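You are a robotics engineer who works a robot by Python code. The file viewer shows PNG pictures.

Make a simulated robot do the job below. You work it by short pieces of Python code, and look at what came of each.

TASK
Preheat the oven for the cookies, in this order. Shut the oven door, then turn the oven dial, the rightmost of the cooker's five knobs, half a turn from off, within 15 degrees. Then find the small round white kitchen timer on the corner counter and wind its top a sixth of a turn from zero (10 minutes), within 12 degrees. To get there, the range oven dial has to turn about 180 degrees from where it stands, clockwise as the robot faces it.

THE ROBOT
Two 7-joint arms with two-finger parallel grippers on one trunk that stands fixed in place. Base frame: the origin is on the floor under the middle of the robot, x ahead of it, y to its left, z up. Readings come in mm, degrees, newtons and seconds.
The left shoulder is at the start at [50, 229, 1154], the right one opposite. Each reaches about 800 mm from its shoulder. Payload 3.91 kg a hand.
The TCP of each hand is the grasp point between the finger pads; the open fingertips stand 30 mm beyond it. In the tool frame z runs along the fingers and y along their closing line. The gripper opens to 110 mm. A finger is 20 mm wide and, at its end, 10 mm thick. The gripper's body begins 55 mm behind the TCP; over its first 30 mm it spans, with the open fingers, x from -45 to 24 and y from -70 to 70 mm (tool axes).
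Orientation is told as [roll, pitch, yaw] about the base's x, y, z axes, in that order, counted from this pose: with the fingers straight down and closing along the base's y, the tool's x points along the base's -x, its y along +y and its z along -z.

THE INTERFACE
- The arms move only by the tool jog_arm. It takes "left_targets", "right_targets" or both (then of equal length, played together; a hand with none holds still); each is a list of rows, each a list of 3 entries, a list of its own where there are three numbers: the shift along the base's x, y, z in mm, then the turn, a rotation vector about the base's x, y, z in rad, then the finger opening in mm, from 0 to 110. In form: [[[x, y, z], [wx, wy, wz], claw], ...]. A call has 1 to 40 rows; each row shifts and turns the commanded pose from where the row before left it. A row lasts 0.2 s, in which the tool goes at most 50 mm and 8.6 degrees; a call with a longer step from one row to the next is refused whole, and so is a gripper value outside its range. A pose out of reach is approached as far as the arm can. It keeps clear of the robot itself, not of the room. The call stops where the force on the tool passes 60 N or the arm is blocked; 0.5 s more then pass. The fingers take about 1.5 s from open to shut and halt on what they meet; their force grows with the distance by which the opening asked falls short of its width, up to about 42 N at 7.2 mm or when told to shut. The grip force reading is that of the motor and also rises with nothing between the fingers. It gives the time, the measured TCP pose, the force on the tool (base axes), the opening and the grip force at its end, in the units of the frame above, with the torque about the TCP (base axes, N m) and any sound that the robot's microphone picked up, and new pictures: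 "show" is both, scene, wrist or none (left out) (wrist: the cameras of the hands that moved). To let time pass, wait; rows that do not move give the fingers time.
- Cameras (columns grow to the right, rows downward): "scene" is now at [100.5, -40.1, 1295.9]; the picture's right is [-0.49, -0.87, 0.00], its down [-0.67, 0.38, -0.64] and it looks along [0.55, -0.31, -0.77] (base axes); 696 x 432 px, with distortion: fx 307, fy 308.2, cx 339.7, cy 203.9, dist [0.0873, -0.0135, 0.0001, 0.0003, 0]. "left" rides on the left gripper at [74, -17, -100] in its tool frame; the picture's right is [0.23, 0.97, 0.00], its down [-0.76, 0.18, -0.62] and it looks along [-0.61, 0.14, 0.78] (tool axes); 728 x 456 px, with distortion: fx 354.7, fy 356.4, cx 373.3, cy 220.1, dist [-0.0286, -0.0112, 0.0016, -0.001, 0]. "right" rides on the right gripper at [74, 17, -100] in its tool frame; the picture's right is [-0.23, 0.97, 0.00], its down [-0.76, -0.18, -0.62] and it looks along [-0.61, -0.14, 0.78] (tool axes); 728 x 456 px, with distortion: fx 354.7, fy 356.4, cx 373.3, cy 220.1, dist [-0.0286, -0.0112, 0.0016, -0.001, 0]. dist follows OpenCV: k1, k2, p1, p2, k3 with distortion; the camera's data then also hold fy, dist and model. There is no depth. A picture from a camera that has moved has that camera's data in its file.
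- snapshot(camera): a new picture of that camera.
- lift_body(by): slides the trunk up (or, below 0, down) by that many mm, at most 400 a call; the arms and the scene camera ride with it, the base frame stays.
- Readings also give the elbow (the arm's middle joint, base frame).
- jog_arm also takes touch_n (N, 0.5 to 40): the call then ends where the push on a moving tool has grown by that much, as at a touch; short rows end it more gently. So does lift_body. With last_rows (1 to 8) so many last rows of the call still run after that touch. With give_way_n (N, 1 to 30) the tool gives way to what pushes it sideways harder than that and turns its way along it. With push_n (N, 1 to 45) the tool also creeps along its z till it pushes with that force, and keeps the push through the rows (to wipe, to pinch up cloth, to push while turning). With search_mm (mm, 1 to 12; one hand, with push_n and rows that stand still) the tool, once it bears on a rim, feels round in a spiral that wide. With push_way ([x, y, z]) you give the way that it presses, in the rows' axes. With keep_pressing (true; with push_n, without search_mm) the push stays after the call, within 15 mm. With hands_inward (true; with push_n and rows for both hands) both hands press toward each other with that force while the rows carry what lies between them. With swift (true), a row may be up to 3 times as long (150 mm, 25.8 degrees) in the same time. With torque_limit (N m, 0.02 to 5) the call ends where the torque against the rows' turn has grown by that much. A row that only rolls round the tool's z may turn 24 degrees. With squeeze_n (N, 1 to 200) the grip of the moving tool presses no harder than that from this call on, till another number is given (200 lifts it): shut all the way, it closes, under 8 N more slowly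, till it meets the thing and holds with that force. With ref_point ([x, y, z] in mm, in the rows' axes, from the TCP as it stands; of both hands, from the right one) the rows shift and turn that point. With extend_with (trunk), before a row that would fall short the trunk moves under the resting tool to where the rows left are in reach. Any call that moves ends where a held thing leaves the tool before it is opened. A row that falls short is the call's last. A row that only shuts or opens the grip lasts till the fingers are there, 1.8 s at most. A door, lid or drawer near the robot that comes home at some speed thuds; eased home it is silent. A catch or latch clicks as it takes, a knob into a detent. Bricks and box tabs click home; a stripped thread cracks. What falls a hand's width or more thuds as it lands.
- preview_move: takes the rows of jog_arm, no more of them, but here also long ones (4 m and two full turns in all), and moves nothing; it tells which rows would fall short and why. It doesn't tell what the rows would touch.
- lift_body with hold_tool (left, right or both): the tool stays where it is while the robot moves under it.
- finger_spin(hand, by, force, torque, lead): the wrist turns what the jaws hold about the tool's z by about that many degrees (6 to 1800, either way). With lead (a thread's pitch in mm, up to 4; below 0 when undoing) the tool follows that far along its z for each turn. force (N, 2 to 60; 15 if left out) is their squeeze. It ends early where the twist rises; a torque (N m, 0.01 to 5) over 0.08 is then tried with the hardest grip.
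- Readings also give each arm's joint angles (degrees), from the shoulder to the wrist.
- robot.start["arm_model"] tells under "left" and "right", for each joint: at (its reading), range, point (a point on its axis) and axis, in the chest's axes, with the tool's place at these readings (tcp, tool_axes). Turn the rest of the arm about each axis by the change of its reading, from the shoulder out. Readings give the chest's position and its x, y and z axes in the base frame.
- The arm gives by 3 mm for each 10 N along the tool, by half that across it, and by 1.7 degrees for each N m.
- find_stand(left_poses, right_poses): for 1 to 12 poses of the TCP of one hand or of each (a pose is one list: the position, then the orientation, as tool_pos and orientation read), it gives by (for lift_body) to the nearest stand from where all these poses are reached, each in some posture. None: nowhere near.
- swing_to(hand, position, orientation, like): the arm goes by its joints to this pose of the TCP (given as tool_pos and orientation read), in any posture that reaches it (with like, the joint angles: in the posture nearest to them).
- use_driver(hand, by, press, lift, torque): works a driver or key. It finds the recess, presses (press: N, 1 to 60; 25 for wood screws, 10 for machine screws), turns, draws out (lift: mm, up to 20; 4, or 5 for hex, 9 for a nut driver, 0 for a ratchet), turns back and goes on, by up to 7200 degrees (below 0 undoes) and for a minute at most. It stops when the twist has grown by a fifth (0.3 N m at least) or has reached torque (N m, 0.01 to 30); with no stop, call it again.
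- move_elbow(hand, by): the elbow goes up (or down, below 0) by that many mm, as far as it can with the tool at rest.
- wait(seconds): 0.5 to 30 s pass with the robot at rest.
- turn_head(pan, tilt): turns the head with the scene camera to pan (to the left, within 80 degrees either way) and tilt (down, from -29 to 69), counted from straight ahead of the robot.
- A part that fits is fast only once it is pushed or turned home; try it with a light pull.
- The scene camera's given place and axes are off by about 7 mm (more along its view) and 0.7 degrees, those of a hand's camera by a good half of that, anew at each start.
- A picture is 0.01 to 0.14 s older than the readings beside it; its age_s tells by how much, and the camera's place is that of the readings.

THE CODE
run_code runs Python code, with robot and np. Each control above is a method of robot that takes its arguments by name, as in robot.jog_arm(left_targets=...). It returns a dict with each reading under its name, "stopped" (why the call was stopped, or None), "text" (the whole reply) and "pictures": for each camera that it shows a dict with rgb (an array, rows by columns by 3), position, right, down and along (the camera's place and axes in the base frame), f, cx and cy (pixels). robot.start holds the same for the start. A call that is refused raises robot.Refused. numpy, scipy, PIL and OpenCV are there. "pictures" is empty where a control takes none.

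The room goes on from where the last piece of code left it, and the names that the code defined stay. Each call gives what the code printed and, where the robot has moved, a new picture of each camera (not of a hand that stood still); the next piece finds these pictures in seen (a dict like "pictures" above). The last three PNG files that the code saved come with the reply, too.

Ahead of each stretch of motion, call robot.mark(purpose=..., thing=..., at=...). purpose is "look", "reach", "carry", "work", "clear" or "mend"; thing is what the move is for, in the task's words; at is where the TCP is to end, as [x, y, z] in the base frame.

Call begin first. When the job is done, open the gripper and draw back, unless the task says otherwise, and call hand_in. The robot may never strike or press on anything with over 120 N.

Request:
begin()

```text
The code runs in /workdir/runs/start0.
clock: 0.0
left_tool_pos: [410.3, -74.0, 1145.1]
left_orientation: [0.0, 0.0, 0.0]
left_contact_force: [-0.4, 0.4, -0.1]
left_ft_torque: [0.0, 0.02, -0.02]
left_gripper_width: 109.9
left_grip_force: 0.0
left_joint angles: [110.4, 0.3, -81.9, 76.6, -71.6, 102.1, -100.2]
left_elbow: [337.6, 210.4, 1265.4]
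right_tool_pos: [286.2, -374.4, 1190.4]
right_orientation: [0.1, 0.1, 0.1]
right_contact_force: [-0.1, 0.7, 0.2]
right_ft_torque: [-0.01, -0.02, 0.01]
right_gripper_width: 109.8
right_grip_force: 0.1
right_joint angles: [13.5, 111.9, 19.0, 116.1, -54.6, 107.6, -147.2]
right_elbow: [40.7, -513.2, 1277.0]
trunk travel left (down, up): [-374.0, 129.0]
chest position: [-0.2, 0.6, 1153.8]
chest axes: [[1.0, 0.0, 0.0], [0.0, 1.0, 0.0], [0.0, 0.0, 1.0]]
head pan, tilt: [-29.4, 50.5]
at 0 s; pictures: scene, right, left
```

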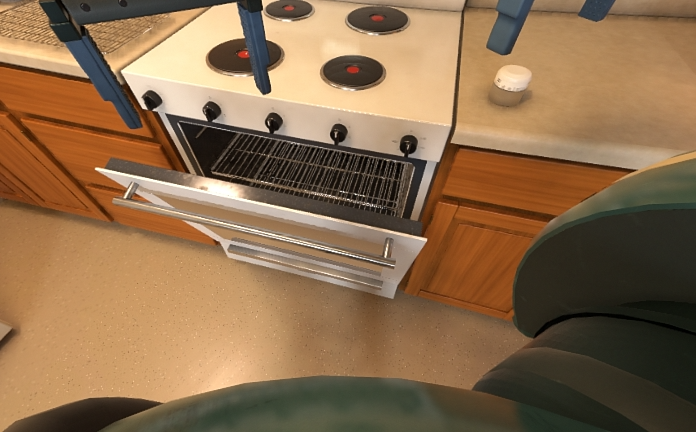

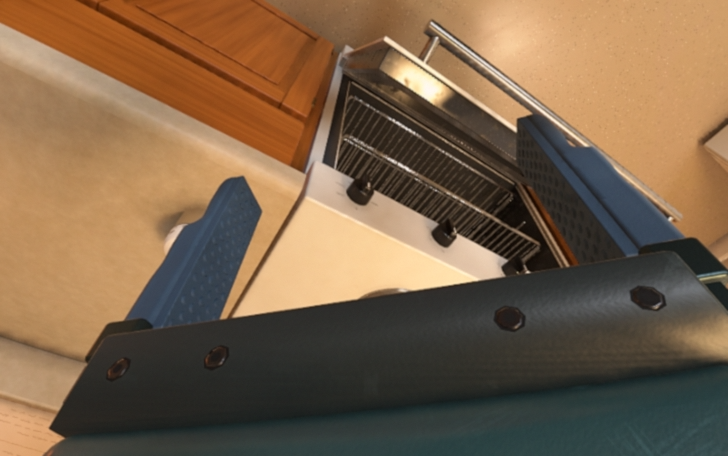

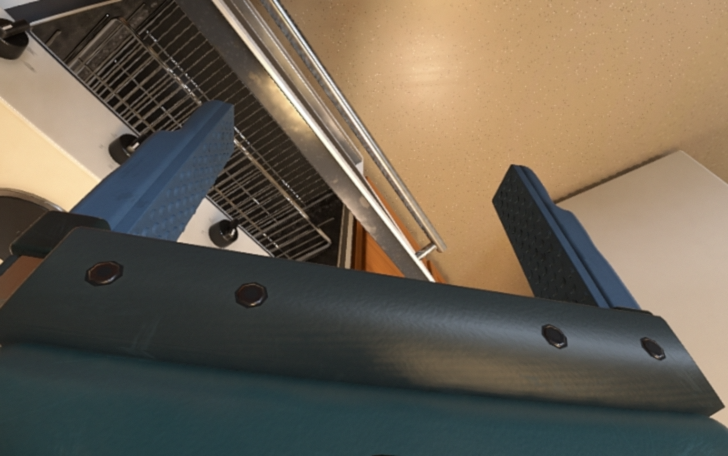

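```python
import cv2, json
from PIL import Image
S=robot.start
print(S.keys())
P0=S['pictures']
for k,p in P0.items():
    print(k,{a:(b if a!='rgb' else b.shape) for a,b in p.items()})
print(json.dumps(S['arm_model'],default=lambda o:np.asarray(o).tolist()))
def crop(p,box,s,name):
    im=Image.fromarray(p['rgb'] if isinstance(p,dict) else p).crop(box)
    im=im.resize((im.width*s,im.height*s),Image.BICUBIC); im.save(name)
crop(P0['scene'],(0,0,696,432),2,'a.png')
crop(P0['right'],(0,0,728,456),2,'b.png')
crop(P0['left'],(0,0,728,456),2,'c.png')
```

```text
dict_keys(['stopped', 'text', 'clock', 'left_tool_pos', 'left_orientation', 'left_contact_force', 'left_ft_torque', 'left_gripper_width', 'left_grip_force', 'left_joint angles', 'left_elbow', 'right_tool_pos', 'right_orientation', 'right_contact_force', 'right_ft_torque', 'right_gripper_width', 'right_grip_force', 'right_joint angles', 'right_elbow', 'trunk travel left (down, up)', 'chest position', 'chest axes', 'head pan, tilt', 'pictures', 'arm_model'])
scene {'position': array([ 100.5,  -40.1, 1295.9]), 'right': array([-0.4909, -0.8712,  0.    ]), 'down': array([-0.6723,  0.3788, -0.636 ]), 'along': array([ 0.5541, -0.3122, -0.7717]), 'f': 307.0, 'cx': 339.7, 'cy': 203.9, 'fy': 308.2, 'dist': array([ 0.0873, -0.0135,  0.0001,  0.0003,  0.    ]), 'model': 'radial', 'age_s': 0.035, 'rgb': (432, 696, 3)}
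right {'position': array([ 211.6, -357.8, 1290.7]), 'right': array([2.282e-01, 9.736e-01, 5.000e-04]), 'down': array([ 0.7619, -0.1789,  0.6225]), 'along': array([ 0.6062, -0.1417, -0.7826]), 'f': 354.7, 'cx': 373.3, 'cy': 220.1, 'fy': 356.4, 'dist': array([-0.0286, -0.0112,  0.0016, -0.001 ,  0.    ]), 'model': 'radial', 'age_s': 0.039, 'rgb': (456, 728, 3)}
left {'position': array([ 336.6,  -91.6, 1245.2]), 'right': array([-0.2268,  0.974 , -0.001 ]), 'down': array([0.7626, 0.1782, 0.6218]), 'along': array([ 0.6058,  0.1402, -0.7832]), 'f': 354.7, 'cx': 373.3, 'cy': 220.1, 'fy': 356.4, 'dist': array([-0.0286, -0.0112,  0.0016, -0.001 ,  0.    ]), 'model': 'radial', 'age_s': 0.035, 'rgb': (456, 728, 3)}
{"left": {"at": [110.4, 0.25, -81.93, 76.64, -71.62, 102.12, -100.18], "range": [[-66.0, 170.0], [-23.0, 147.0], [-147.0, 147.0], [2.0, 144.0], [-164.0, 164.0], [-115.0, 115.0], [-172.0, 172.0]], "point": [[50.0, 164.6, 0.0], [50.0, 229.0, 0.0], [137.2, 229.4, 32.4], [339.7, 210.6, 110.7], [374.7, 122.9, 137.0], [410.0, -73.4, 179.9], [410.0, -73.4, 124.9]], "axis": [[0.0, -1.0, 0.0], [-0.3486, 0.0, 0.9373], [-0.9373, -0.0044, -0.3486], [0.3457, -0.1403, -0.9278], [-0.173, 0.9623, -0.21], [0.9842, 0.177, 0.0], [0.0, 0.0, 1.0]], "slides": [false, false, false, false, false, false, false], "tcp": [410.0, -73.5, -10.1], "tool_axes": [[-1.0, -0.0003, 0.0], [-0.0003, 1.0, 0.0], [0.0, 0.0, -1.0]]}, "right": {"at": [13.51, 111.95, 19.02, 116.08, -54.58, 107.61, -147.16], "range": [[-66.0, 170.0], [-23.0, 147.0], [-147.0, 147.0], [2.0, 144.0], [-164.0, 164.0], [-115.0, 115.0], [-172.0, 172.0]], "point": [[50.0, -164.6, 0.0], [50.0, -229.0, 0.0], [41.9, -315.3, 33.8], [39.9, -514.1, 122.9], [122.7, -480.0, 163.1], [286.0, -374.6, 224.8], [286.0, -374.6, 169.8]], "axis": [[0.0, -1.0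, 0.0], [-0.9723, 0.0, -0.2337], [-0.0873, -0.9275, 0.3634], [-0.5217, 0.3533, 0.7765], [0.8006, 0.5171, 0.3026], [-0.5425, 0.8401, -0.0004], [0.0003, -0.0003, -1.0]], "slides": [false, false, false, false, false, false, false], "tcp": [286.0, -374.6, 34.8], "tool_axes": [[-1.0, -0.0002, -0.0003], [-0.0002, 1.0, -0.0003], [0.0003, -0.0003, -1.0]]}}
at 0 s; pictures: a.png, b.png, c.png
```

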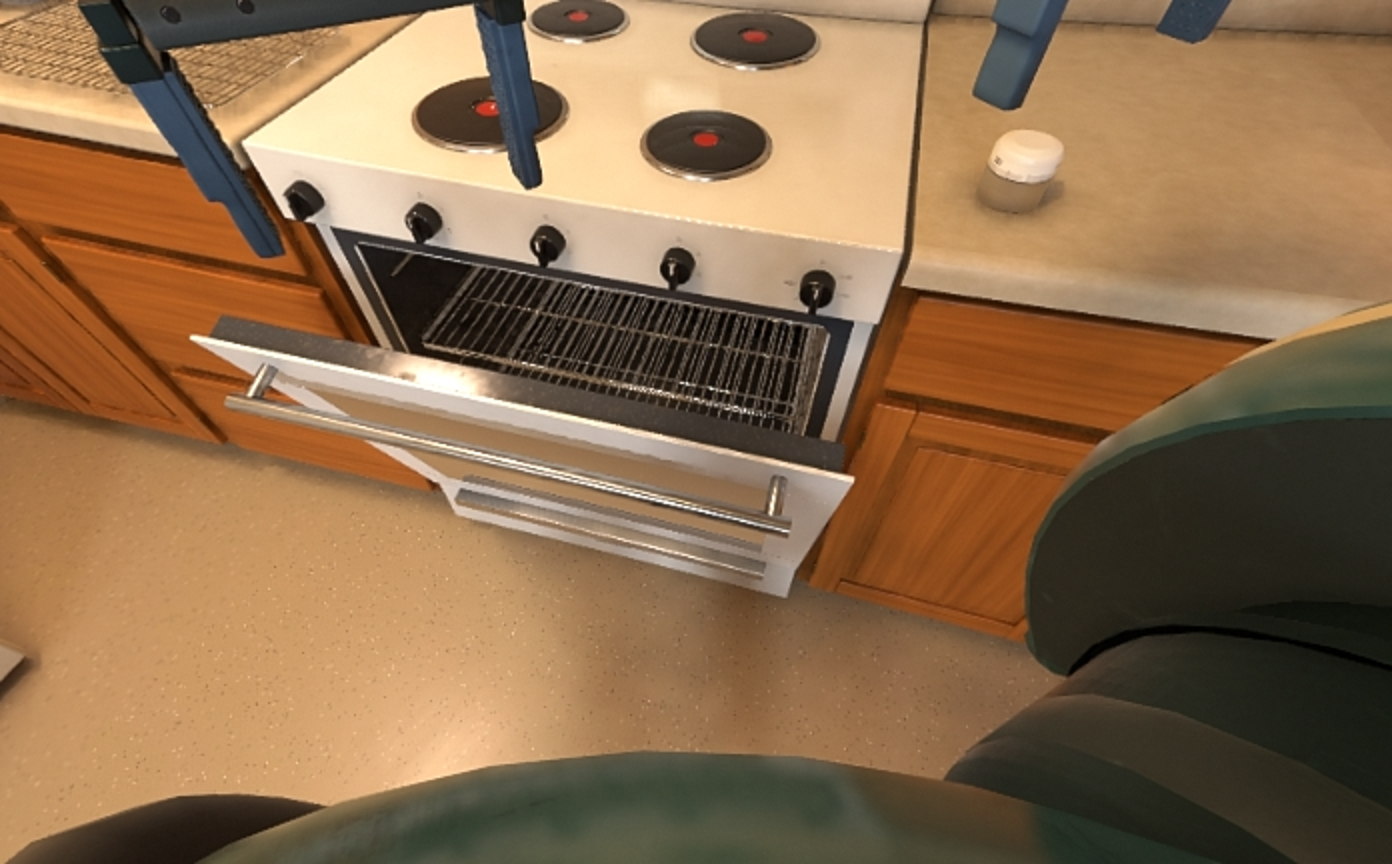

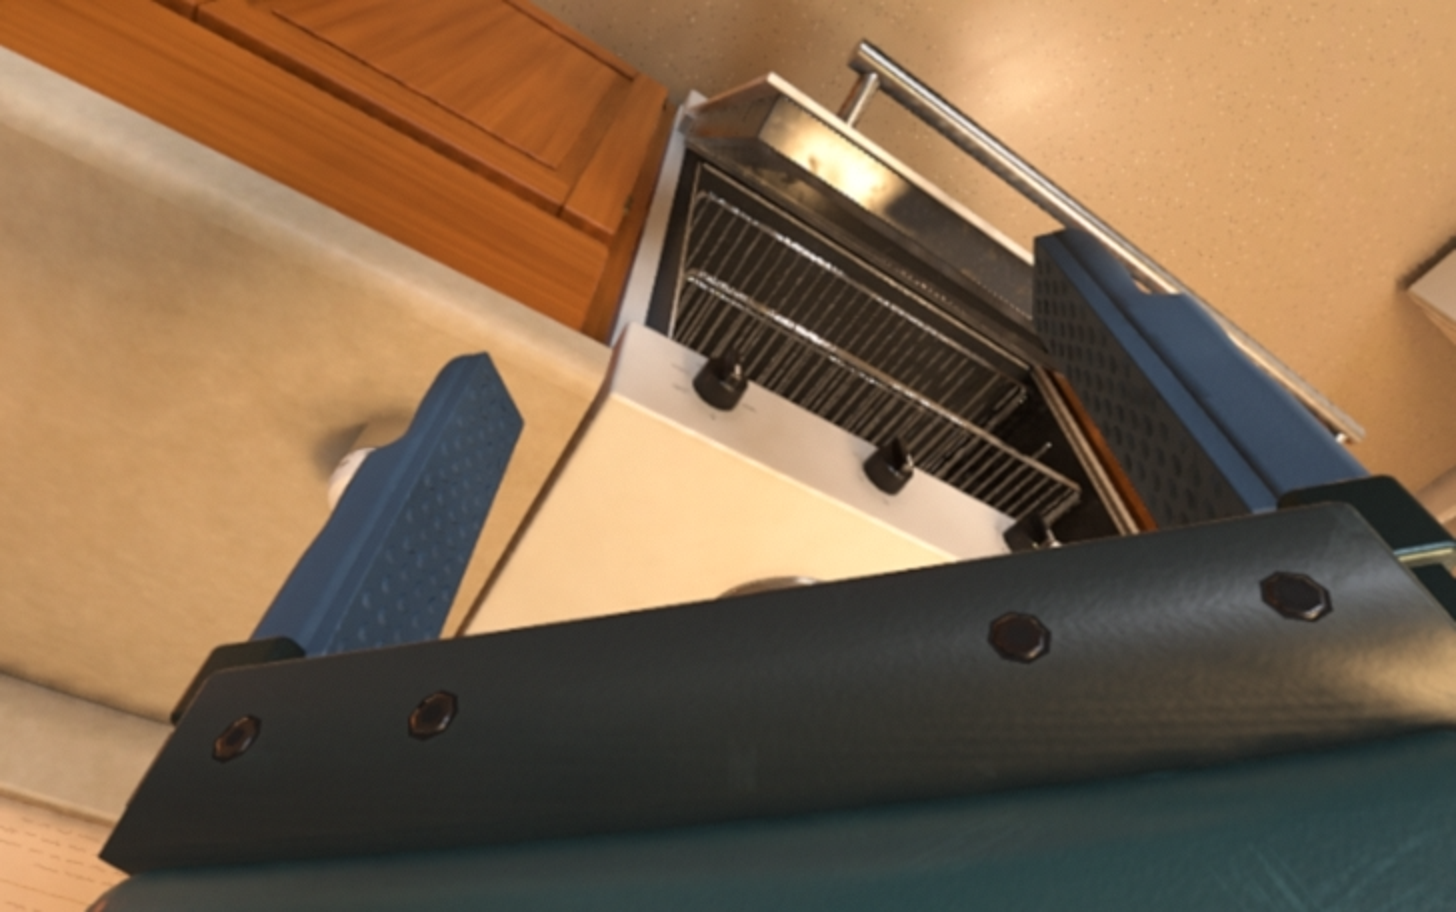

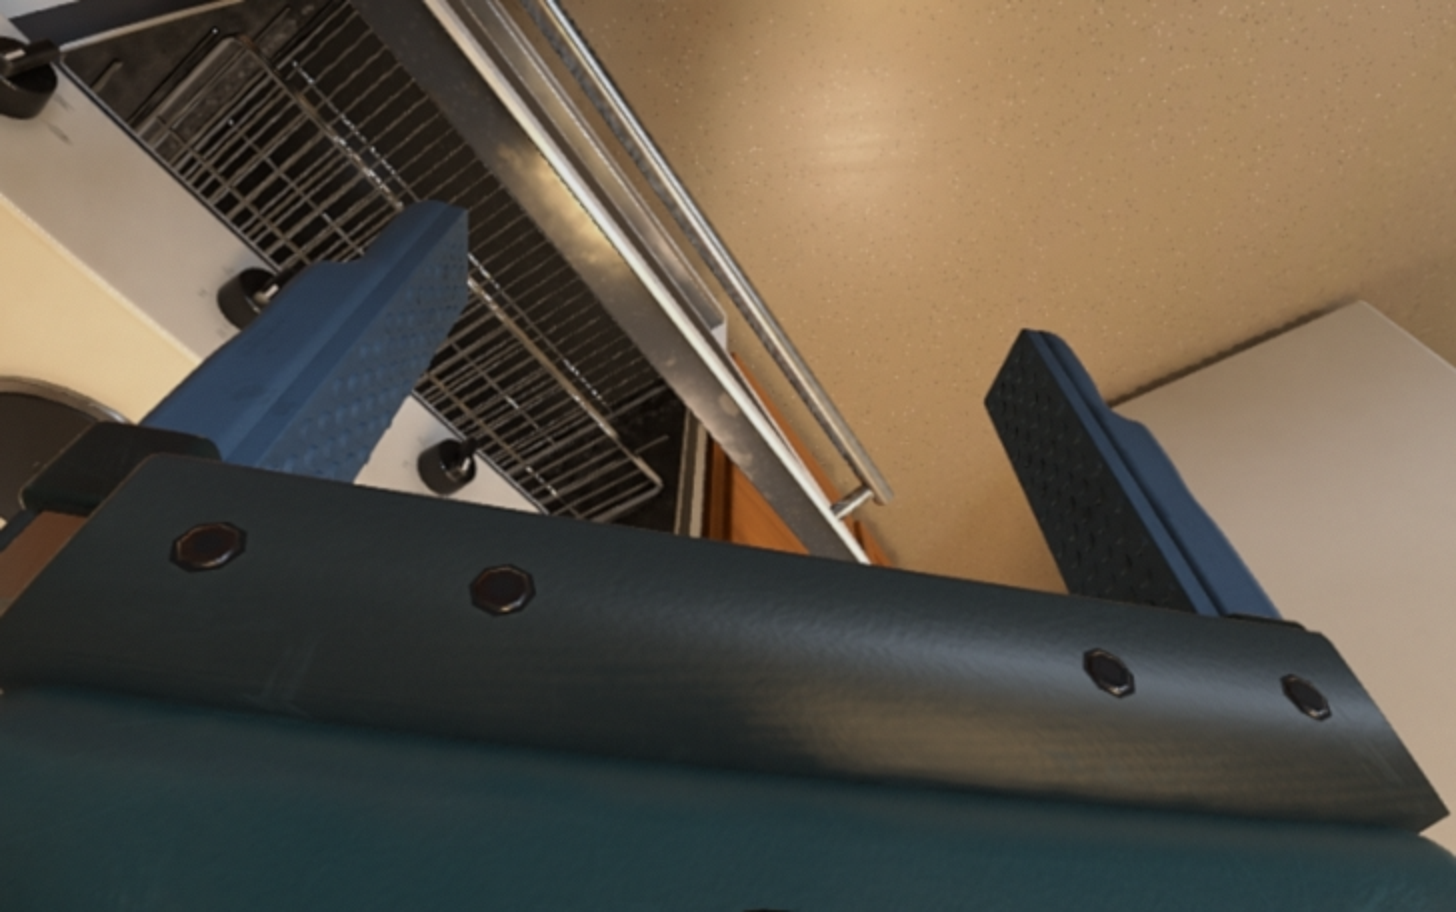

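```python
from scipy.spatial.transform import Rotation as Rot
np.set_printoptions(precision=3,suppress=True)
def Kof(p): return np.array([[p['f'],0,p['cx']],[0,p['fy'],p['cy']],[0,0,1.]])
def ray(p,uv):
    x=cv2.undistortPoints(np.array([[uv]],float),Kof(p),np.array(p['dist'],float))[0,0]
    d=x[0]*np.array(p['right'])+x[1]*np.array(p['down'])+np.array(p['along'])
    return np.array(p['position'],float),d/np.linalg.norm(d)
def proj(p,X):
    X=np.atleast_2d(X).astype(float)-p['position']
    C=np.stack([X@p['right'],X@p['down'],X@p['along']],1)
    return cv2.projectPoints(C,np.zeros(3),np.zeros(3),Kof(p),np.array(p['dist'],float))[0][:,0]
def tri(*obs):
    A=np.zeros((3,3));b=np.zeros(3);R=[]
    for p,uv in obs:
        o,d=ray(p,uv);M=np.eye(3)-np.outer(d,d);A+=M;b+=M@o;R.append((o,M))
    X=np.linalg.solve(A,b)
    return X,[round(float(np.linalg.norm(M@(X-o))),1) for o,M in R]
def onz(p,uv,z):
    o,d=ray(p,uv);return o+d*(z-o[2])/d[2]
s,r,l=P0['scene'],P0['right'],P0['left']
h=lambda a,b:((a+.5)/2-.5,(b+.5)/2-.5)
F={'k5':[(s,h(817,290)),(r,h(722,383)),(l,h(15,75))],
'k4':[(s,h(677,267)),(r,h(890,468)),(l,h(250,298))],
'k3':[(s,h(547,244)),(r,h(1028,535)),(l,h(446,466))],
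'doorTR':[(s,h(853,477)),(r,h(772,73))],
'hR':[(s,h(789,528)),(r,h(858,53))],
'hL':[(s,h(228,402)),(r,h(1358,432)),(l,h(886,497))],
'postR':[(s,h(778,481)),(r,h(847,122))],
'postL':[(s,h(269,370)),(l,h(838,512))],
'topR':[(s,h(903,251)),(r,h(607,390))],
'panelBR':[(s,h(879,323)),(r,h(630,324))],
'botR':[(s,h(786,596)),(r,h(694,92))],
'fridgecorner':[(s,h(24,655)),(r,h(1408,290)),(l,h(1362,301))],
}
G={}
for k,v in F.items():
    G[k],e=tri(*v);print(k,G[k],e)
for k,uv in {'topL':h(243,142),'topR':h(903,251),'topback':h(924,25)}.items(): print(k,onz(s,uv,G['topR'][2]))
crop(s,(470,50,550,120),12,'a.png');crop(s,(370,115,450,175),12,'b.png');crop(r,(320,160,400,220),12,'c.png')
```

```text
k5 [ 487.545 -439.156  858.998] [8.8, 2.8, 6.9]
k4 [ 595.195 -328.464  861.712] [13.1, 2.6, 11.1]
k3 [ 711.241 -217.639  854.383] [12.6, 1.7, 11.6]
doorTR [ 315.276 -363.942  765.672] [0.9, 0.9]
hR [ 325.992 -300.184  703.032] [1.7, 1.7]
hL [805.275 181.793 698.8  ] [11.9, 3.8, 14.9]
postR [ 369.772 -316.144  721.037] [0.3, 0.3]
postL [851.062 139.585 685.102] [11.0, 11.0]
topR [ 457.119 -511.567  894.125] [2.3, 2.3]
panelBR [ 459.12  -511.096  794.918] [0.9, 0.9]
botR [ 463.204 -508.713   -5.917] [1.2, 1.2]
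fridgecorner [431.903 139.119 932.882] [83.2, 149.9, 75.6]
topL [1017.931   56.706  894.125]
topR [ 459.897 -511.953  894.125]
topback [ 888.843 -933.996  894.125]
at 0 s; pictures: a.png, b.png, c.png
```

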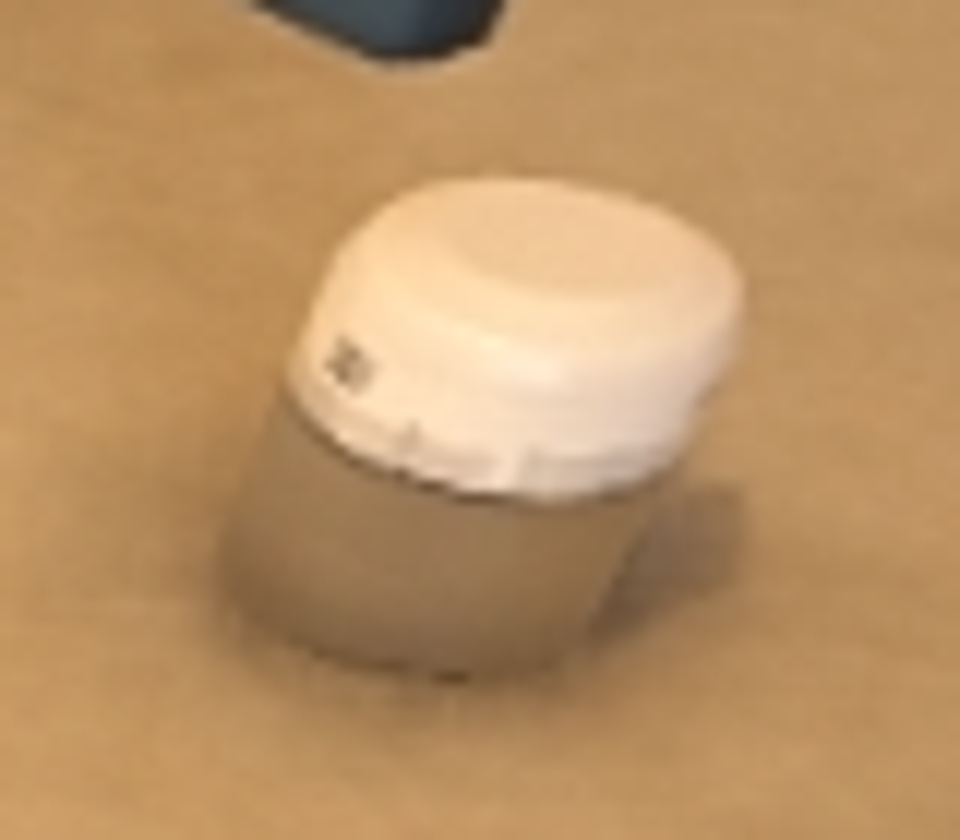

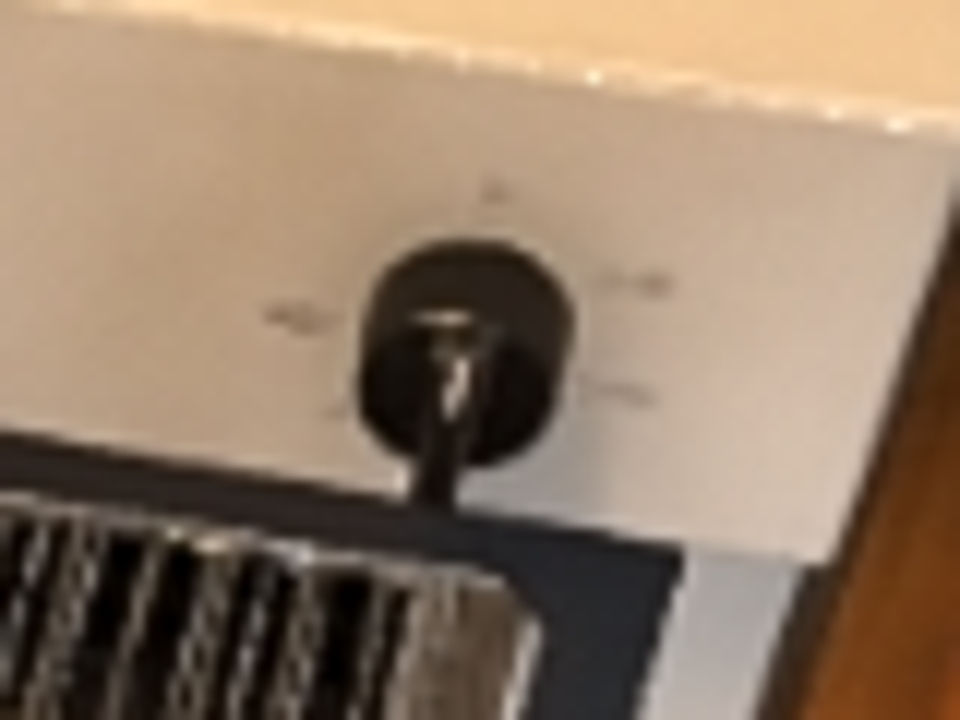

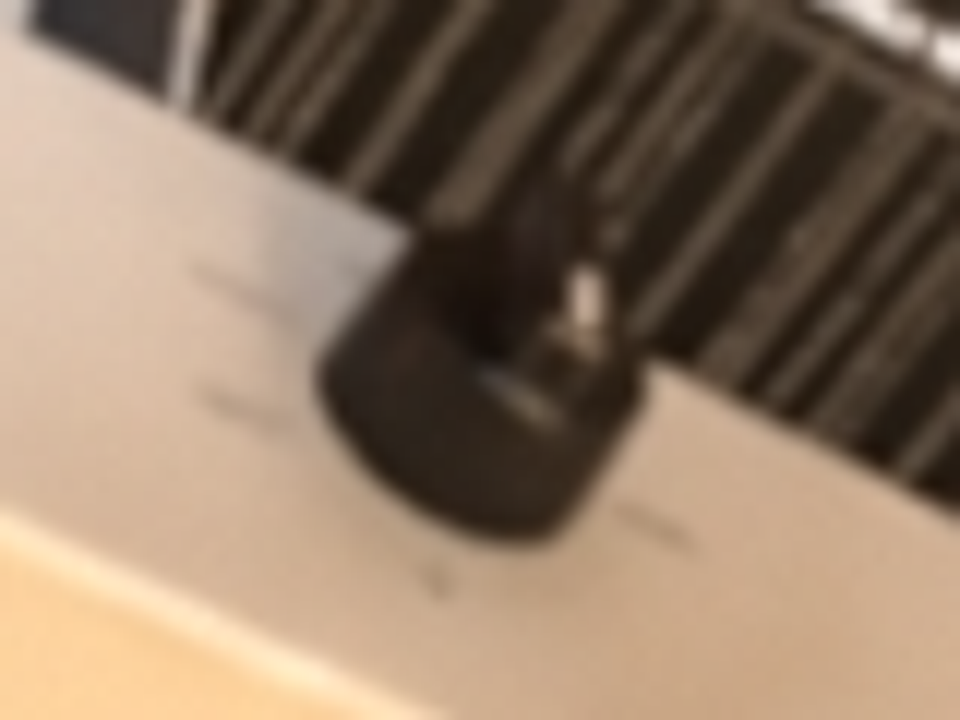

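```python
def avg(cam,n=4):
    ps=[robot.snapshot(camera=cam) for _ in range(n)]
    ps=[q['pictures'][cam] if 'pictures' in q else q for q in ps]
    p=dict(ps[-1]);p['rgb']=np.mean([q['rgb'].astype(float) for q in ps],0).round().astype(np.uint8);return p
s,r,l=avg('scene'),avg('right'),avg('left')
from PIL import ImageDraw
def sheet(items,name,w=16,sc=10,cols=4):
    rows=(len(items)+cols-1)//cols;W=2*w*sc
    out=Image.new('RGB',(cols*W,rows*W))
    for i,(p,uv,lab) in enumerate(items):
        M=np.array([[sc,0,W/2-sc*uv[0]],[0,sc,W/2-sc*uv[1]]],float)
        im=Image.fromarray(cv2.warpAffine(p['rgb'],M,(W,W),flags=cv2.INTER_CUBIC));d=ImageDraw.Draw(im)
        d.ellipse([W/2-3,W/2-3,W/2+3,W/2+3],outline=(0,255,0));d.text((3,3),f"{lab} {uv[0]:.1f},{uv[1]:.1f}",fill=(0,255,255));d.rectangle([0,0,W-1,W-1],outline=(255,255,255))
        out.paste(im,((i%cols)*W,(i//cols)*W))
    out.save(name)
cm={id(P0['scene']):s,id(P0['right']):r,id(P0['left']):l}
it=[]
for k in ['doorTR','hR','postR','topR','panelBR','botR','postL','hL']:
    for p,uv in F[k]: it.append((cm[id(p)],uv,k))
it+= [(s,h(191,338),'doorTL'),(s,h(243,142),'topL'),(s,h(456,513),'botL')]
sheet(it,'a.png')
crop(s,(330,200,460,310),8,'b.png')
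crop(r,(300,0,470,130),7,'c.png')
```

```text
at 0 s; pictures: a.png, b.png, c.png
```

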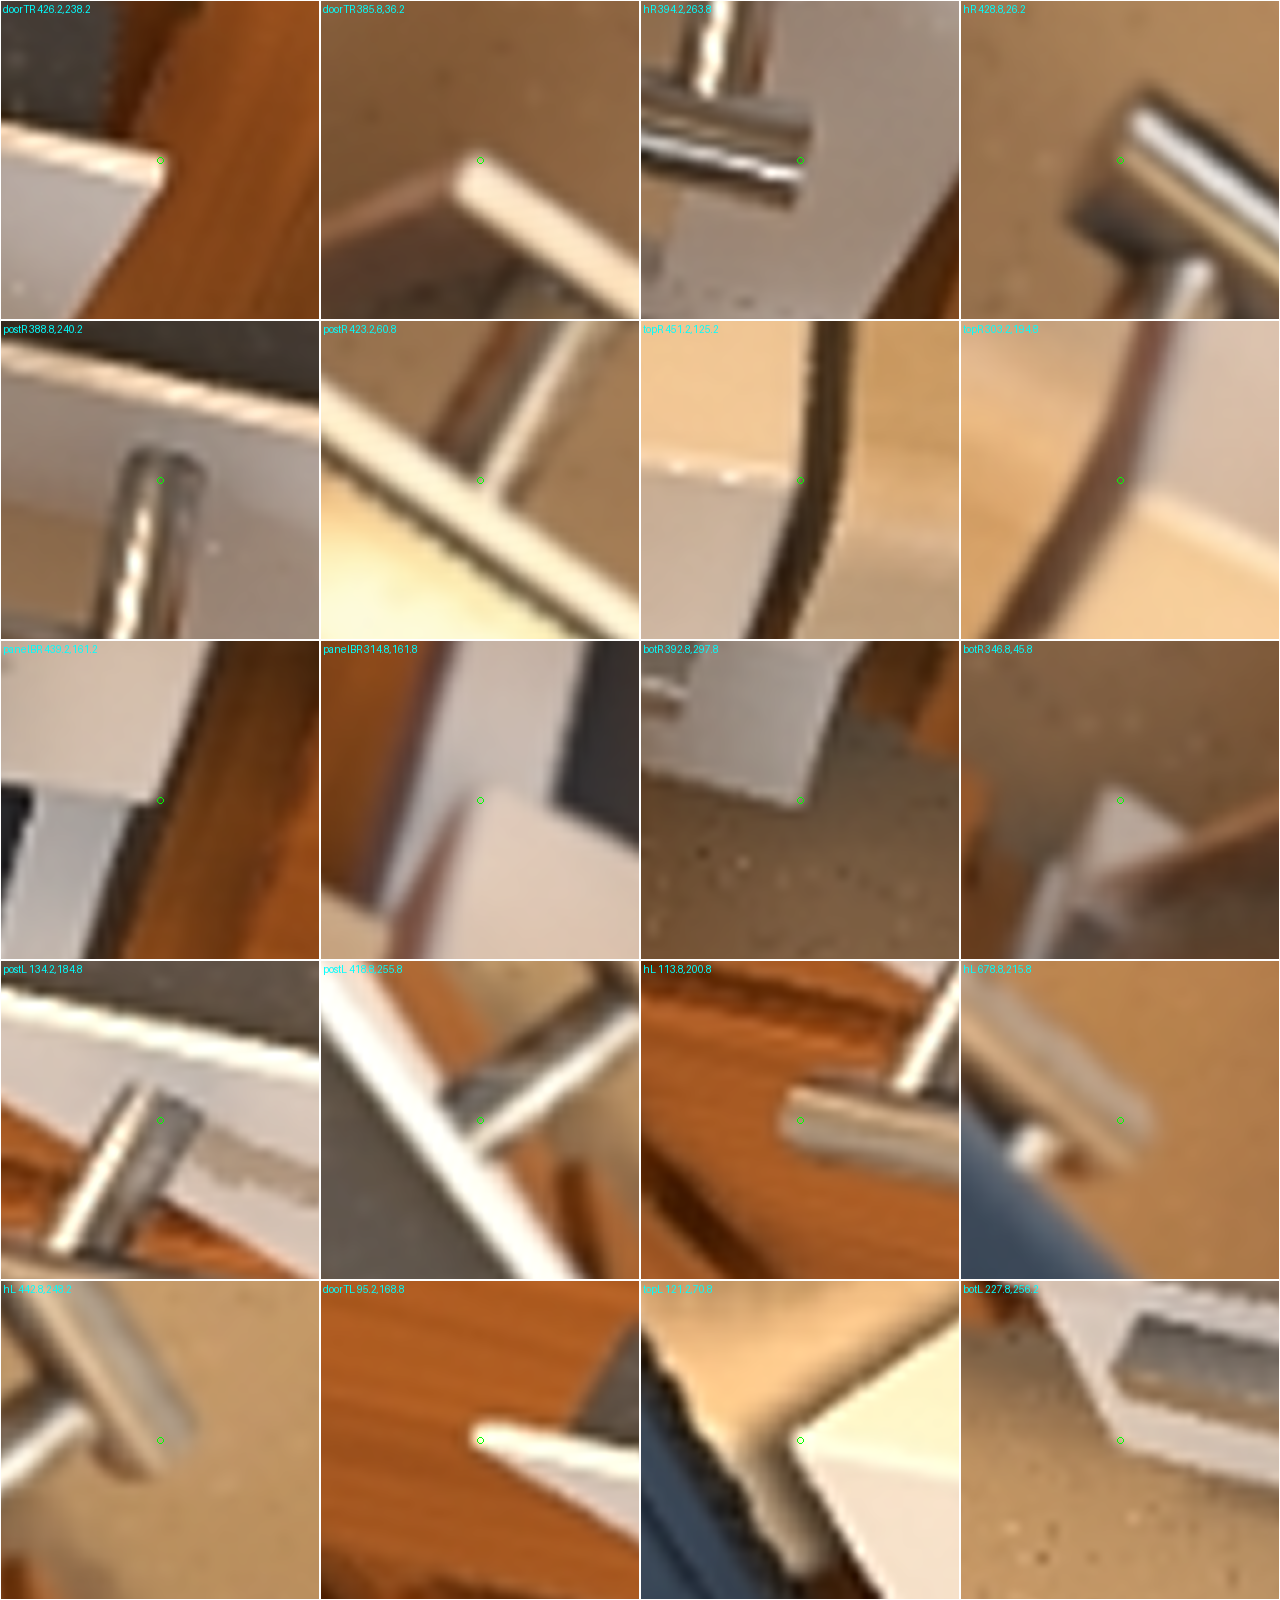

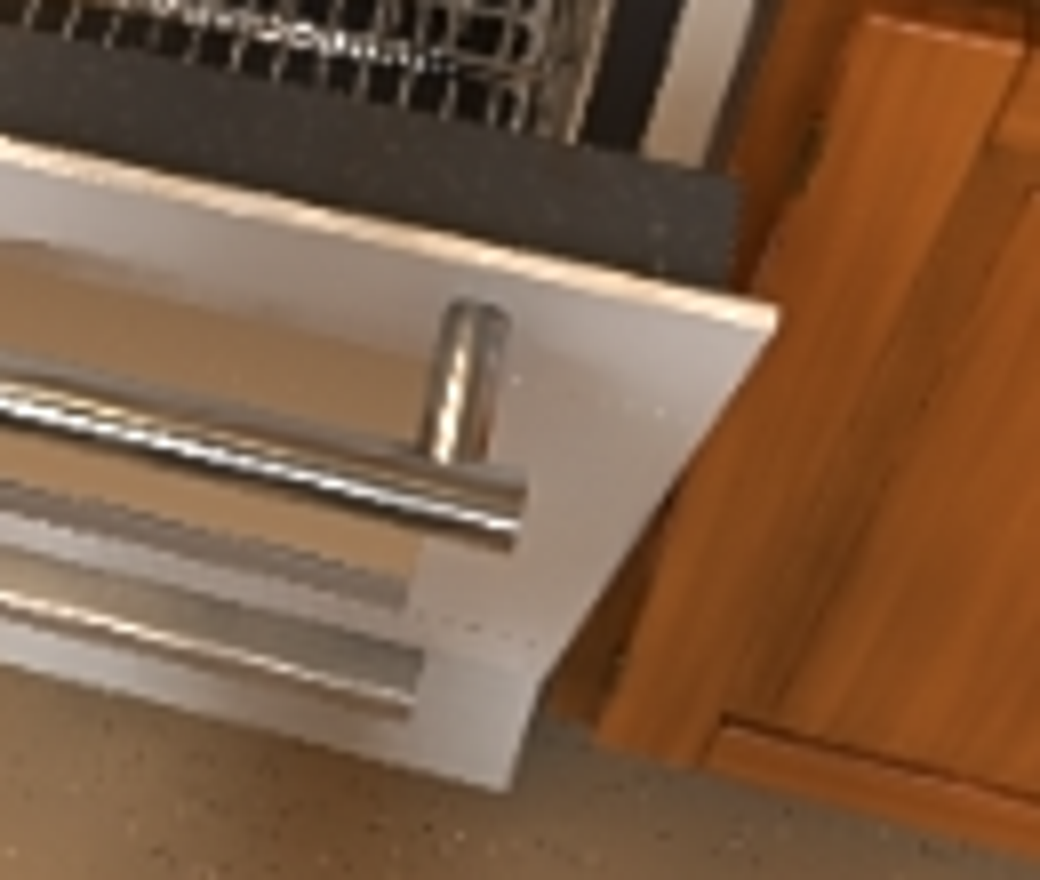

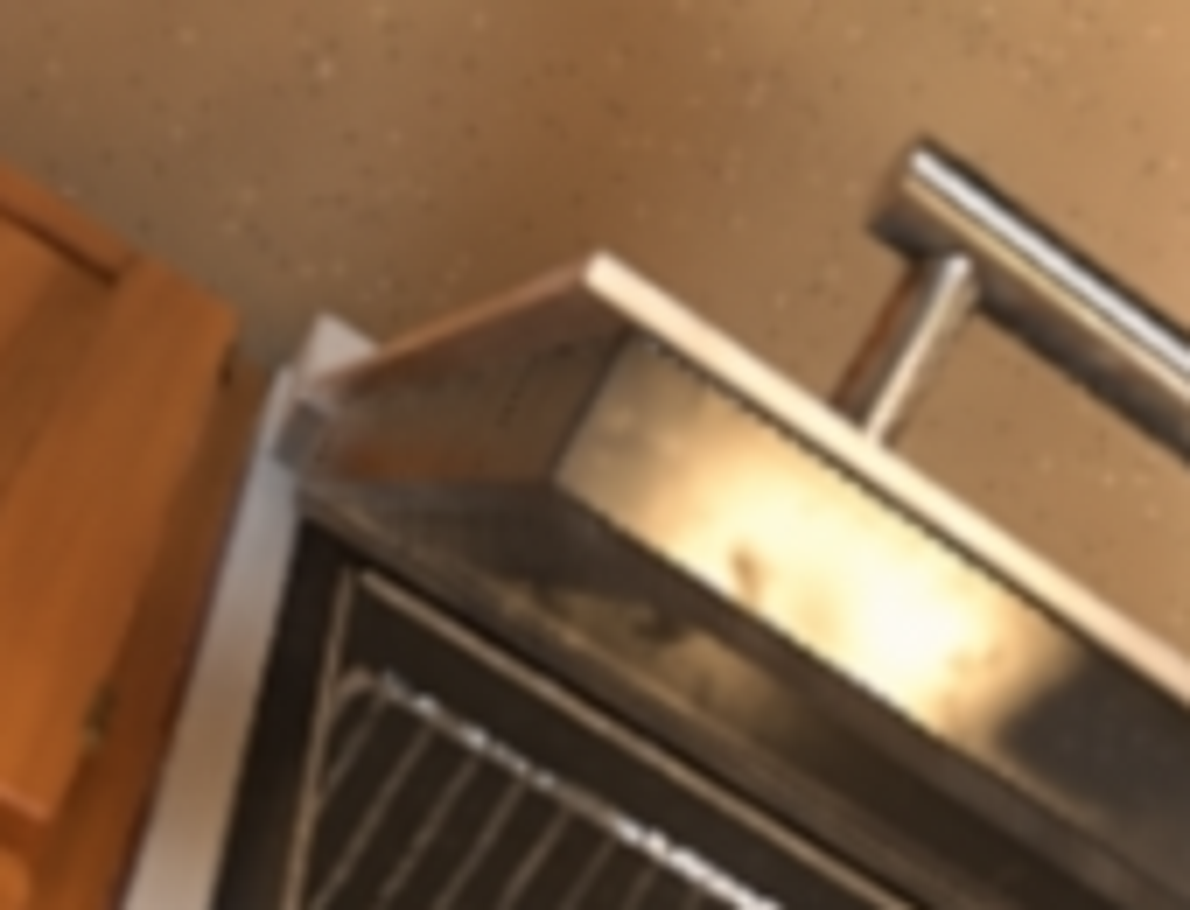

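```python
from scipy.optimize import least_squares
def corr(p,e):
    q=dict(p);B=np.stack([p['right'],p['down'],p['along']],1)
    q['position']=p['position']+B@e[:3];B2=B@Rot.from_rotvec(np.radians(e[3:])).as_matrix()
    q['right'],q['down'],q['along']=B2.T;return q
Z=np.array([0,0,1.])
m0=dict(ox=458,oy=-511,yaw=45.5,W=790,zt=894,zp=795,zb=20,dn=-205,dz=766,hu=58,hn=-242,hz=703,zh=200,ku=72,ks=155,kz=850,kn=-15,du=2)
def frame(m):
    a=np.radians(m['yaw']);U=np.array([np.cos(a),np.sin(a),0]);N=np.array([np.sin(a),-np.cos(a),0]);O=np.array([m['ox'],m['oy'],0.]);return O,U,N
def pts(m):
    O,U,N=frame(m);c=lambda u,n,z:O+u*U+n*N+z*Z
    d=dict(topR=c(0,0,m['zt']),topL=c(m['W'],0,m['zt']),panelBR=c(0,0,m['zp']),botR=c(m['du'],0,m['zb']),botL=c(m['W']-m['du'],0,m['zb']),
      doorTR=c(m['du'],m['dn'],m['dz']),doorTL=c(m['W']-m['du'],m['dn'],m['dz']),hR=c(m['hu'],m['hn'],m['hz']),hL=c(m['W']-m['hu'],m['hn'],m['hz']),hinge=c(m['du'],0,m['zh']),topB=c(0,550,m['zt']),panelBL=c(m['W'],0,m['zp']))
    for i in range(5): d[f'k{5-i}']=c(m['ku']+i*m['ks'],m['kn'],m['kz'])
    return d
OBS=[('s',s,'topR',(451.2,125.2)),('r',r,'topR',(305,196.3)),('s',s,'panelBR',(438.6,161.6)),('r',r,'panelBR',(314.5,160)),
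('s',s,'botR',(393,298.4)),('r',r,'botR',(345.8,44)),('s',s,'botL',(227.5,256.5)),('s',s,'topL',(120.2,70.6)),
('s',s,'doorTR',(426.4,240.8)),('r',r,'doorTR',(385.3,35.2)),('s',s,'doorTL',(94.2,169)),('s',s,'hR',(394.5,264.2)),('r',r,'hR',(428,25.2)),
('s',s,'hL',(112.8,200.2)),('r',r,'hL',(680.5,217.3)),('l',l,'hL',(443.3,249.3)),('s',s,'hinge',(397,285)),('r',r,'hinge',(342,54.5)),
('l',l,'botL',(362,160))]
KOBS=[('s',s,'k5',(408.4,144)),('r',r,'k5',(359.8,191.3)),('s',s,'k4',h(677,266)),('r',r,'k4',h(888,470)),('s',s,'k3',h(547,243)),('l',l,'k3',h(446,466)),('l',l,'k4',h(250,299)),('s',s,'k2',h(423,221)),('s',s,'k1',h(303,199))]
LOBS=[('l',l,('topR','topL'),h(0,195)),('l',l,('topR','topL'),h(200,360)),('r',r,('topR','topL'),h(960,558)),('s',s,('topR','topB'),h(923,30)),('r',r,('topR','topB'),h(465,633)),('l',l,('hR','hL'),h(540,0))]
def linres(p,A,B,uv):
    o,d=ray(p,uv);nn=np.cross(A-o,B-o);nn/=np.linalg.norm(nn);return (nn@d)*p['f']
keys=list(m0)
def unpack(x): return dict(zip(keys,x[:len(keys)])),dict(zip('srl',x[len(keys):].reshape(3,6)))
def res(x):
    m,E=unpack(x);P=pts(m);out=[]
    for c,p,k,uv in OBS: out+=list((proj(corr(p,E[c]),P[k])[0]-uv)/0.7)
    for c,p,k,uv in KOBS: out+=list((proj(corr(p,E[c]),P[k])[0]-uv)/1.2)
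    for c,p,(a,b),uv in LOBS: out.append(linres(corr(p,E[c]),P[a],P[b],uv)/1.)
    for c in 'srl':
        f=1 if c=='s' else .6
        out+=list(E[c]/(f*np.array([4,4,7,.45,.45,.45])))
    return np.array(out)
sol=least_squares(res,np.r_[[m0[k] for k in keys],np.zeros(18)],loss='soft_l1')
m,E=unpack(sol.x);sd=np.sqrt(np.diag(np.linalg.inv(sol.jac.T@sol.jac)))
print({k:(round(float(v),1),round(float(e),1)) for (k,v),e in zip(m.items(),sd)});print(E);print(res(sol.x).round(1))
AM=S['arm_model']
def fk(hand,q,chest=np.array([0,0,1154.8])):
    a=AM[hand];R=np.eye(3);t=np.zeros(3);J=[]
    for i in range(7):
        ax=np.array(a['axis'][i]);ax=ax/np.linalg.norm(ax);pt=np.array(a['point'][i]);J.append(R@pt+t+chest)
        Ri=Rot.from_rotvec(ax*np.radians(q[i]-a['at'][i])).as_matrix()
        t=t+R@(pt-Ri@pt);R=R@Ri
    return R@np.array(a['tcp'])+t+chest,R@np.array(a['tool_axes']).T,J
R0=np.diag([-1.,1,-1])
def ori2R(o): return Rot.from_euler('xyz',o,degrees=True).as_matrix()@R0
def R2ori(R): return Rot.from_matrix(R@R0.T).as_euler('xyz',degrees=True)
def ik(hand,pos,R,q0,chest=np.array([0,0,1154.8]),w=0.02):
    rg=np.array(AM[hand]['range']);q0=np.clip(q0,rg[:,0]+1,rg[:,1]-1)
    def f(q):
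        p,Rq,_=fk(hand,q,chest);return np.r_[p-pos,300*Rot.from_matrix(Rq@R.T).as_rotvec(),w*(q-q0)]
    so=least_squares(f,q0,bounds=(rg[:,0],rg[:,1]));return so.x,np.linalg.norm(so.fun[:6])
```

```text
{'ox': (444.2, 5.5), 'oy': (-502.3, 4.8), 'yaw': (45.2, 0.3), 'W': (759.0, 13.2), 'zt': (910.7, 6.8), 'zp': (815.0, 8.5), 'zb': (60.9, 22.2), 'dn': (-194.3, 3.7), 'dz': (778.7, 8.8), 'hu': (52.1, 1.5), 'hn': (-232.6, 4.2), 'hz': (731.5, 9.7), 'zh': (184.6, 20.5), 'ku': (72.5, 1.8), 'ks': (156.3, 2.7), 'kz': (860.5, 7.3), 'kn': (-13.9, 3.1), 'du': (2.6, 1.0)}
{'s': array([ 8.516, -3.129, 10.657,  0.282,  0.231,  0.251]), 'r': array([-0.273, -2.966, -0.693, -0.03 ,  0.145, -0.054]), 'l': array([1.468, 2.912, 0.784, 0.024, 0.711, 0.294])}
[-0.3  0.4 -0.2 -0.1  0.1 -0.1 -0.1 -0.1  0.1 -0.  -0.1  1.1 -0.9  0.1
 -0.1  0.6 -0.2  0.3 -0.3  0.3 -0.5  0.3  0.3 -0.6  0.4 -2.2  0.7 -1.
 -0.3 -0.2 -0.6  0.6  0.4 -0.   1.7  0.   0.7 -0.9  0.4  0.1 -0.1  0.
  0.4 -0.2  0.2 -0.3  0.2 -0.1 -0.4  0.1  1.3  0.   0.1 -0.3  0.1 -0.4
 -0.3 -0.5 -0.6  0.2  0.6  0.9  2.1 -0.8  1.5  0.6  0.5  0.6 -0.1 -1.2
 -0.2 -0.1  0.5 -0.2  0.6  1.2  0.2  0.1  2.6  1.1]
at 0 s; pictures: none, as the robot has not moved
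```

```python
O,U,N=frame(m)
C=lambda u,n,z:O+u*U+n*N+z*Z
toC=lambda X:np.array([(X-O)@U,(X-O)@N,X[2]])
def Rt(pitch,roll,yaw=0):
    # pitch: down from level; roll 0 = camera on top, positive clockwise as seen from behind
    p=np.radians(pitch);z=N*np.cos(p)-Z*np.sin(p);x=N*np.sin(p)+Z*np.cos(p);y=np.cross(z,x)
    return Rot.from_rotvec(Z*np.radians(yaw)).as_matrix()@np.stack([x,y,z],1)@Rot.from_euler('z',roll,degrees=True).as_matrix()
sc=corr(s,E['s'])
print('timer base front',onz(sc,(470+410/12,50+672/12),910),toC(onz(sc,(470+410/12,50+672/12),910)))
q0=np.array(S['right_joint angles'])
print(toC(np.array(S['right_tool_pos'])),toC(np.array(S['left_tool_pos'])),toC(np.array([50,-229,1154.])))
rng=np.random.default_rng(0)
def sols(pos,R,dz=0,n=25):
    rg=np.array(AM['right']['range']);out=[]
    for i in range(n):
        q,e=ik('right',pos,R,rng.uniform(rg[:,0],rg[:,1]),np.array([0,0,1154.8+dz]),w=0.005)
        if e<1: out.append((fk('right',q,np.array([0,0,1154.8+dz]))[2][3],q))
    out.sort(key=lambda a:a[0][2]);return out
for name,pos,R in [('knob top',C(72,-45,860),Rt(0,0)),('knob below',C(72,-45,860),Rt(0,180)),('preknob',C(72,-110,860),Rt(0,180))]:
    print(name)
    for e,q in sols(pos,R): print('  ',e.round(),q.round())
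```

```text
timer base front [ 438.909 -641.289  910.   ] [-102.32    94.204  910.   ]
[ -20.616 -202.231 1190.4  ] [ 279.956 -325.915 1145.1  ] [ -83.941 -472.271 1154.   ]
knob top
   [  50. -172.  849.] [  -4.  -12.   21.  103.  -86.  -23. -105.]
   [  28. -306.  855.] [ -8.  14.  -2. 103. 108.  50.  84.]
   [  66. -139.  858.] [ -0. -19.  28. 103.  89.  15.  74.]
   [  79. -118.  866.] [   2.  -23.   33.  103.  -97.  -10. -104.]
   [  59. -412.  904.] [ -2.  38. -24. 103. -59. -72. -85.]
   [ 139. -478.  993.] [ 27.  57. -68. 103. -39. -93. -66.]
   [ 157. -482. 1010.] [ 35.  58. -80. 103. -35. -96. -62.]
   [ 164. -483. 1017.] [ 39.  58. -84. 103. -34. -97. -61.]
   [ 194. -481. 1044.] [  54.   58. -104.  103.  154.  102.  127.]
   [ 196. -481. 1047.] [  55.   58. -105.  103.  155.  102.  127.]
   [ 336. -118. 1109.] [ 84. -23. 147. 103.  60. -70.  30.]
   [ 336. -118. 1109.] [ 84. -23. 147. 103.  60. -70.  30.]
   [ 336. -118. 1109.] [  84.  -23.  147.  103. -120.   70. -150.]
   [ 336. -118. 1109.] [  84.  -23.  147.  103. -120.   70. -150.]
   [ 336. -118. 1109.] [  84.  -23.  147.  103. -120.   70. -150.]
   [ 336. -118. 1109.] [  84.  -23.  147.  103. -120.   70. -150.]
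knob below
   [  34. -224.  845.] [ -7.  -2.  12. 103. -80. -34.  78.]
   [  30. -327.  861.] [ -8.  19.  -5. 103. 110.  54. -94.]
   [  79. -118.  866.] [  2. -23.  33. 103. -96. -10.  76.]
   [  79. -118.  866.] [  2. -23.  33. 103. -96. -10.  76.]
   [  79. -118.  866.] [  2. -23.  33. 103. -96. -10.  76.]
   [  36. -355.  871.] [ -7.  25. -10. 103. 114.  60. -92.]
   [ 101. -459.  952.] [ 10.  51. -46. 103. 132.  85. -75.]
   [ 103. -461.  955.] [ 11.  51. -47. 103. -48. -86. 106.]
   [ 114. -468.  967.] [ 15.  53. -53. 103. -45. -88. 108.]
   [ 127. -474.  980.] [ 21.  55. -61. 103. -42. -91. 111.]
   [ 141. -479.  994.] [ 27.  57. -69. 103. 141.  94. -66.]
   [ 193. -481. 1044.] [  53.   58. -103.  103.  154.  101.  -54.]
   [ 257. -454. 1099.] [  79.   49. -138.  103.   -8. -107.  144.]
   [ 267. -446. 1107.] [  82.   47. -143.  103.   -5. -107.  147.]
   [ 336. -118. 1109.] [  84.  -23.  147.  103.   60.  -70. -150.]
   [ 336. -118. 1109.] [  84.  -23.  147.  103.   60.  -70. -150.]
preknob
   [ -18. -217.  852.] [-16.  -2.   4. 112. -85. -41.  82.]
   [ -18. -249.  852.] [-16.   4.  -1. 112. -82. -47.  83.]
   [ -14. -295.  858.] [-16.  13.  -7. 112. -77. -56.  85.]
   [  -5. -150.  859.] [-14. -16.  14. 112. -94. -27.  81.]
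   [  -8. -320.  864.] [-15.  18. -11. 112. -74. -61.  87.]
   [   9. -114.  869.] [-12. -23.  20. 112.  79.  19. -96.]
   [   9. -114.  869.] [-12. -23.  20. 112.  79.  19. -96.]
   [   9. -114.  869.] [-12. -23.  20. 112.  79.  19. -96.]
   [   9. -114.  869.] [-12. -23.  20. 112.  79.  19. -96.]
   [   9. -114.  869.] [ -12.  -23.   20.  112. -101.  -19.   84.]
   [   9. -114.  869.] [ -12.  -23.   20.  112. -101.  -19.   84.]
   [  21. -386.  888.] [-10.  32. -24. 112. -67. -76.  92.]
   [  28. -396.  894.] [ -9.  34. -26. 112. -65. -78.  93.]
   [  65. -437.  925.] [ -0.  45. -40. 112. -58. -89.  99.]
   [ 108. -464.  960.] [ 14.  52. -60. 112. 131.  99. -73.]
   [ 114. -466.  965.] [  16.   53.  -62.  112.  -48. -100.  108.]
   [ 124. -470.  973.] [ 20.  54. -67. 112. 134. 102. -70.]
   [ 161. -476. 1002.] [  36.   56.  -87.  112.  -38. -109.  117.]
   [ 209. -470. 1040.] [  56.   54. -113.  112.  155.  115.  -52.]
   [ 209. -470. 1040.] [  56.   54. -113.  112.  -25. -115.  128.]
   [ 209. -470. 1040.] [  56.   54. -113.  112.  -25. -115.  128.]
at 0 s; pictures: none, as the robot has not moved
```

```python
qk=np.array([-2,38,-24,103,-59,-72,-85.])
for uu in (150,250):
 for pit in (10,25,40):
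  for roll in (-90,90):
    qs=qk.copy();qs[6]+=roll
    q2,e2=ik('right',C(uu,-51,772),Rt(pit+10,roll),qs)
    q1,e1=ik('right',C(uu,-233,732),Rt(pit,roll),q2)
    R=Rt(pit,roll);qa,ea=ik('right',C(uu,-233,732)-70*R[:,2],R,q1)
    print(uu,pit,roll,qa.round(),round(ea,1),q1.round(),round(e1,1),q2.round(),round(e2,1),'wrist',fk('right',qa)[2][5].round(),'elb',fk('right',qa)[2][3].round())
```

```text
150 10 -90 [   3.   19.  -66.   94.  -65. -107. -165.] 0.0 [   7.   23.  -62.   91.  -59.  -99. -162.] 0.0 [  19.   36.  -47.   89.  -33.  -78. -172.] 0.0 wrist [203. -51. 777.] elb [  76. -312.  857.]
150 10 90 [ -9.  12. -50.  94. -78. -93.  11.] 0.0 [ -4.  15. -44.  91. -72. -87.  13.] 0.0 [  9.  25. -27.  89. -44. -69.  -4.] 0.0 wrist [203. -51. 777.] elb [  17. -276.  850.]
150 25 -90 [  16.   27.  -76.  108.  -38. -115. -162.] 0.0 [  18.   31.  -72.  101.  -33. -104. -159.] 0.0 [  30.   44.  -58.   93.   -7.  -80. -172.] 0.0 wrist [217. -66. 842.] elb [ 133. -351.  882.]
150 25 90 [ -8.  15. -48. 108. -61. -95.   0.] 0.0 [ -4.  18. -42. 101. -55. -87.   3.] 0.0 [ 11.  26. -24.  93. -24. -74. -16.] 0.0 wrist [217. -66. 842.] elb [  21. -293.  852.]
150 40 -90 [  26.   33.  -78.  118.  -13. -115. -157.] 0.0 [  32.   38.  -83.  108.   -7. -102. -151.] 0.0 [  44.   50.  -71.   93.   19.  -77. -172.] 0.0 wrist [243. -91. 899.] elb [ 172. -383.  914.]
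150 40 90 [ -6.  16. -42. 118. -43. -98.  -9.] 0.0 [ -3.  19. -37. 108. -37. -88.  -6.] 0.0 [ 15.  27. -19.  93.  -6. -81. -26.] 0.0 wrist [243. -91. 899.] elb [  34. -302.  853.]
250 10 -90 [  17.    6.  -71.   76.  -57. -107. -164.] 0.0 [  21.   10.  -67.   72.  -53.  -99. -161.] 0.0 [  32.   21.  -54.   71.  -33.  -78. -172.] 0.0 wrist [273.  20. 777.] elb [ 148. -241.  860.]
250 10 90 [  4.  -2. -51.  76. -77. -93.  10.] 0.0 [  9.   2. -46.  72. -72. -87.  12.] 0.0 [ 22.  11. -30.  71. -50. -69.  -3.] 0.0 wrist [273.  20. 777.] elb [  86. -205.  847.]
250 25 -90 [  30.   13.  -81.   91.  -27. -115. -160.] 0.0 [  32.   17.  -79.   83.  -24. -103. -158.] 0.0 [  43.   29.  -66.   75.   -5.  -81. -172.] 0.0 wrist [288.   5. 842.] elb [ 206. -280.  891.]
250 25 90 [  4.   1. -48.  91. -61. -94.  -1.] 0.0 [  9.   4. -44.  83. -56. -86.   2.] 0.0 [ 24.  12. -26.  75. -31. -73. -17.] 0.0 wrist [288.   5. 842.] elb [  87. -219.  847.]
250 40 -90 [  45.   19.  -89.  100.    4. -113. -150.] 0.0 [  44.   22.  -89.   90.    3. -101. -150.] 0.0 [  55.   34.  -79.   75.   23.  -77. -172.] 0.0 wrist [314. -20. 899.] elb [ 261. -313.  943.]
250 40 90 [  7.   2. -43. 100. -45. -98. -11.] 0.0 [  9.   5. -39.  90. -40. -88.  -7.] 0.0 [ 28.  12. -21.  75. -16. -79. -27.] 0.0 wrist [314. -20. 899.] elb [ 100. -225.  848.]
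at 0 s; pictures: none, as the robot has not moved
```

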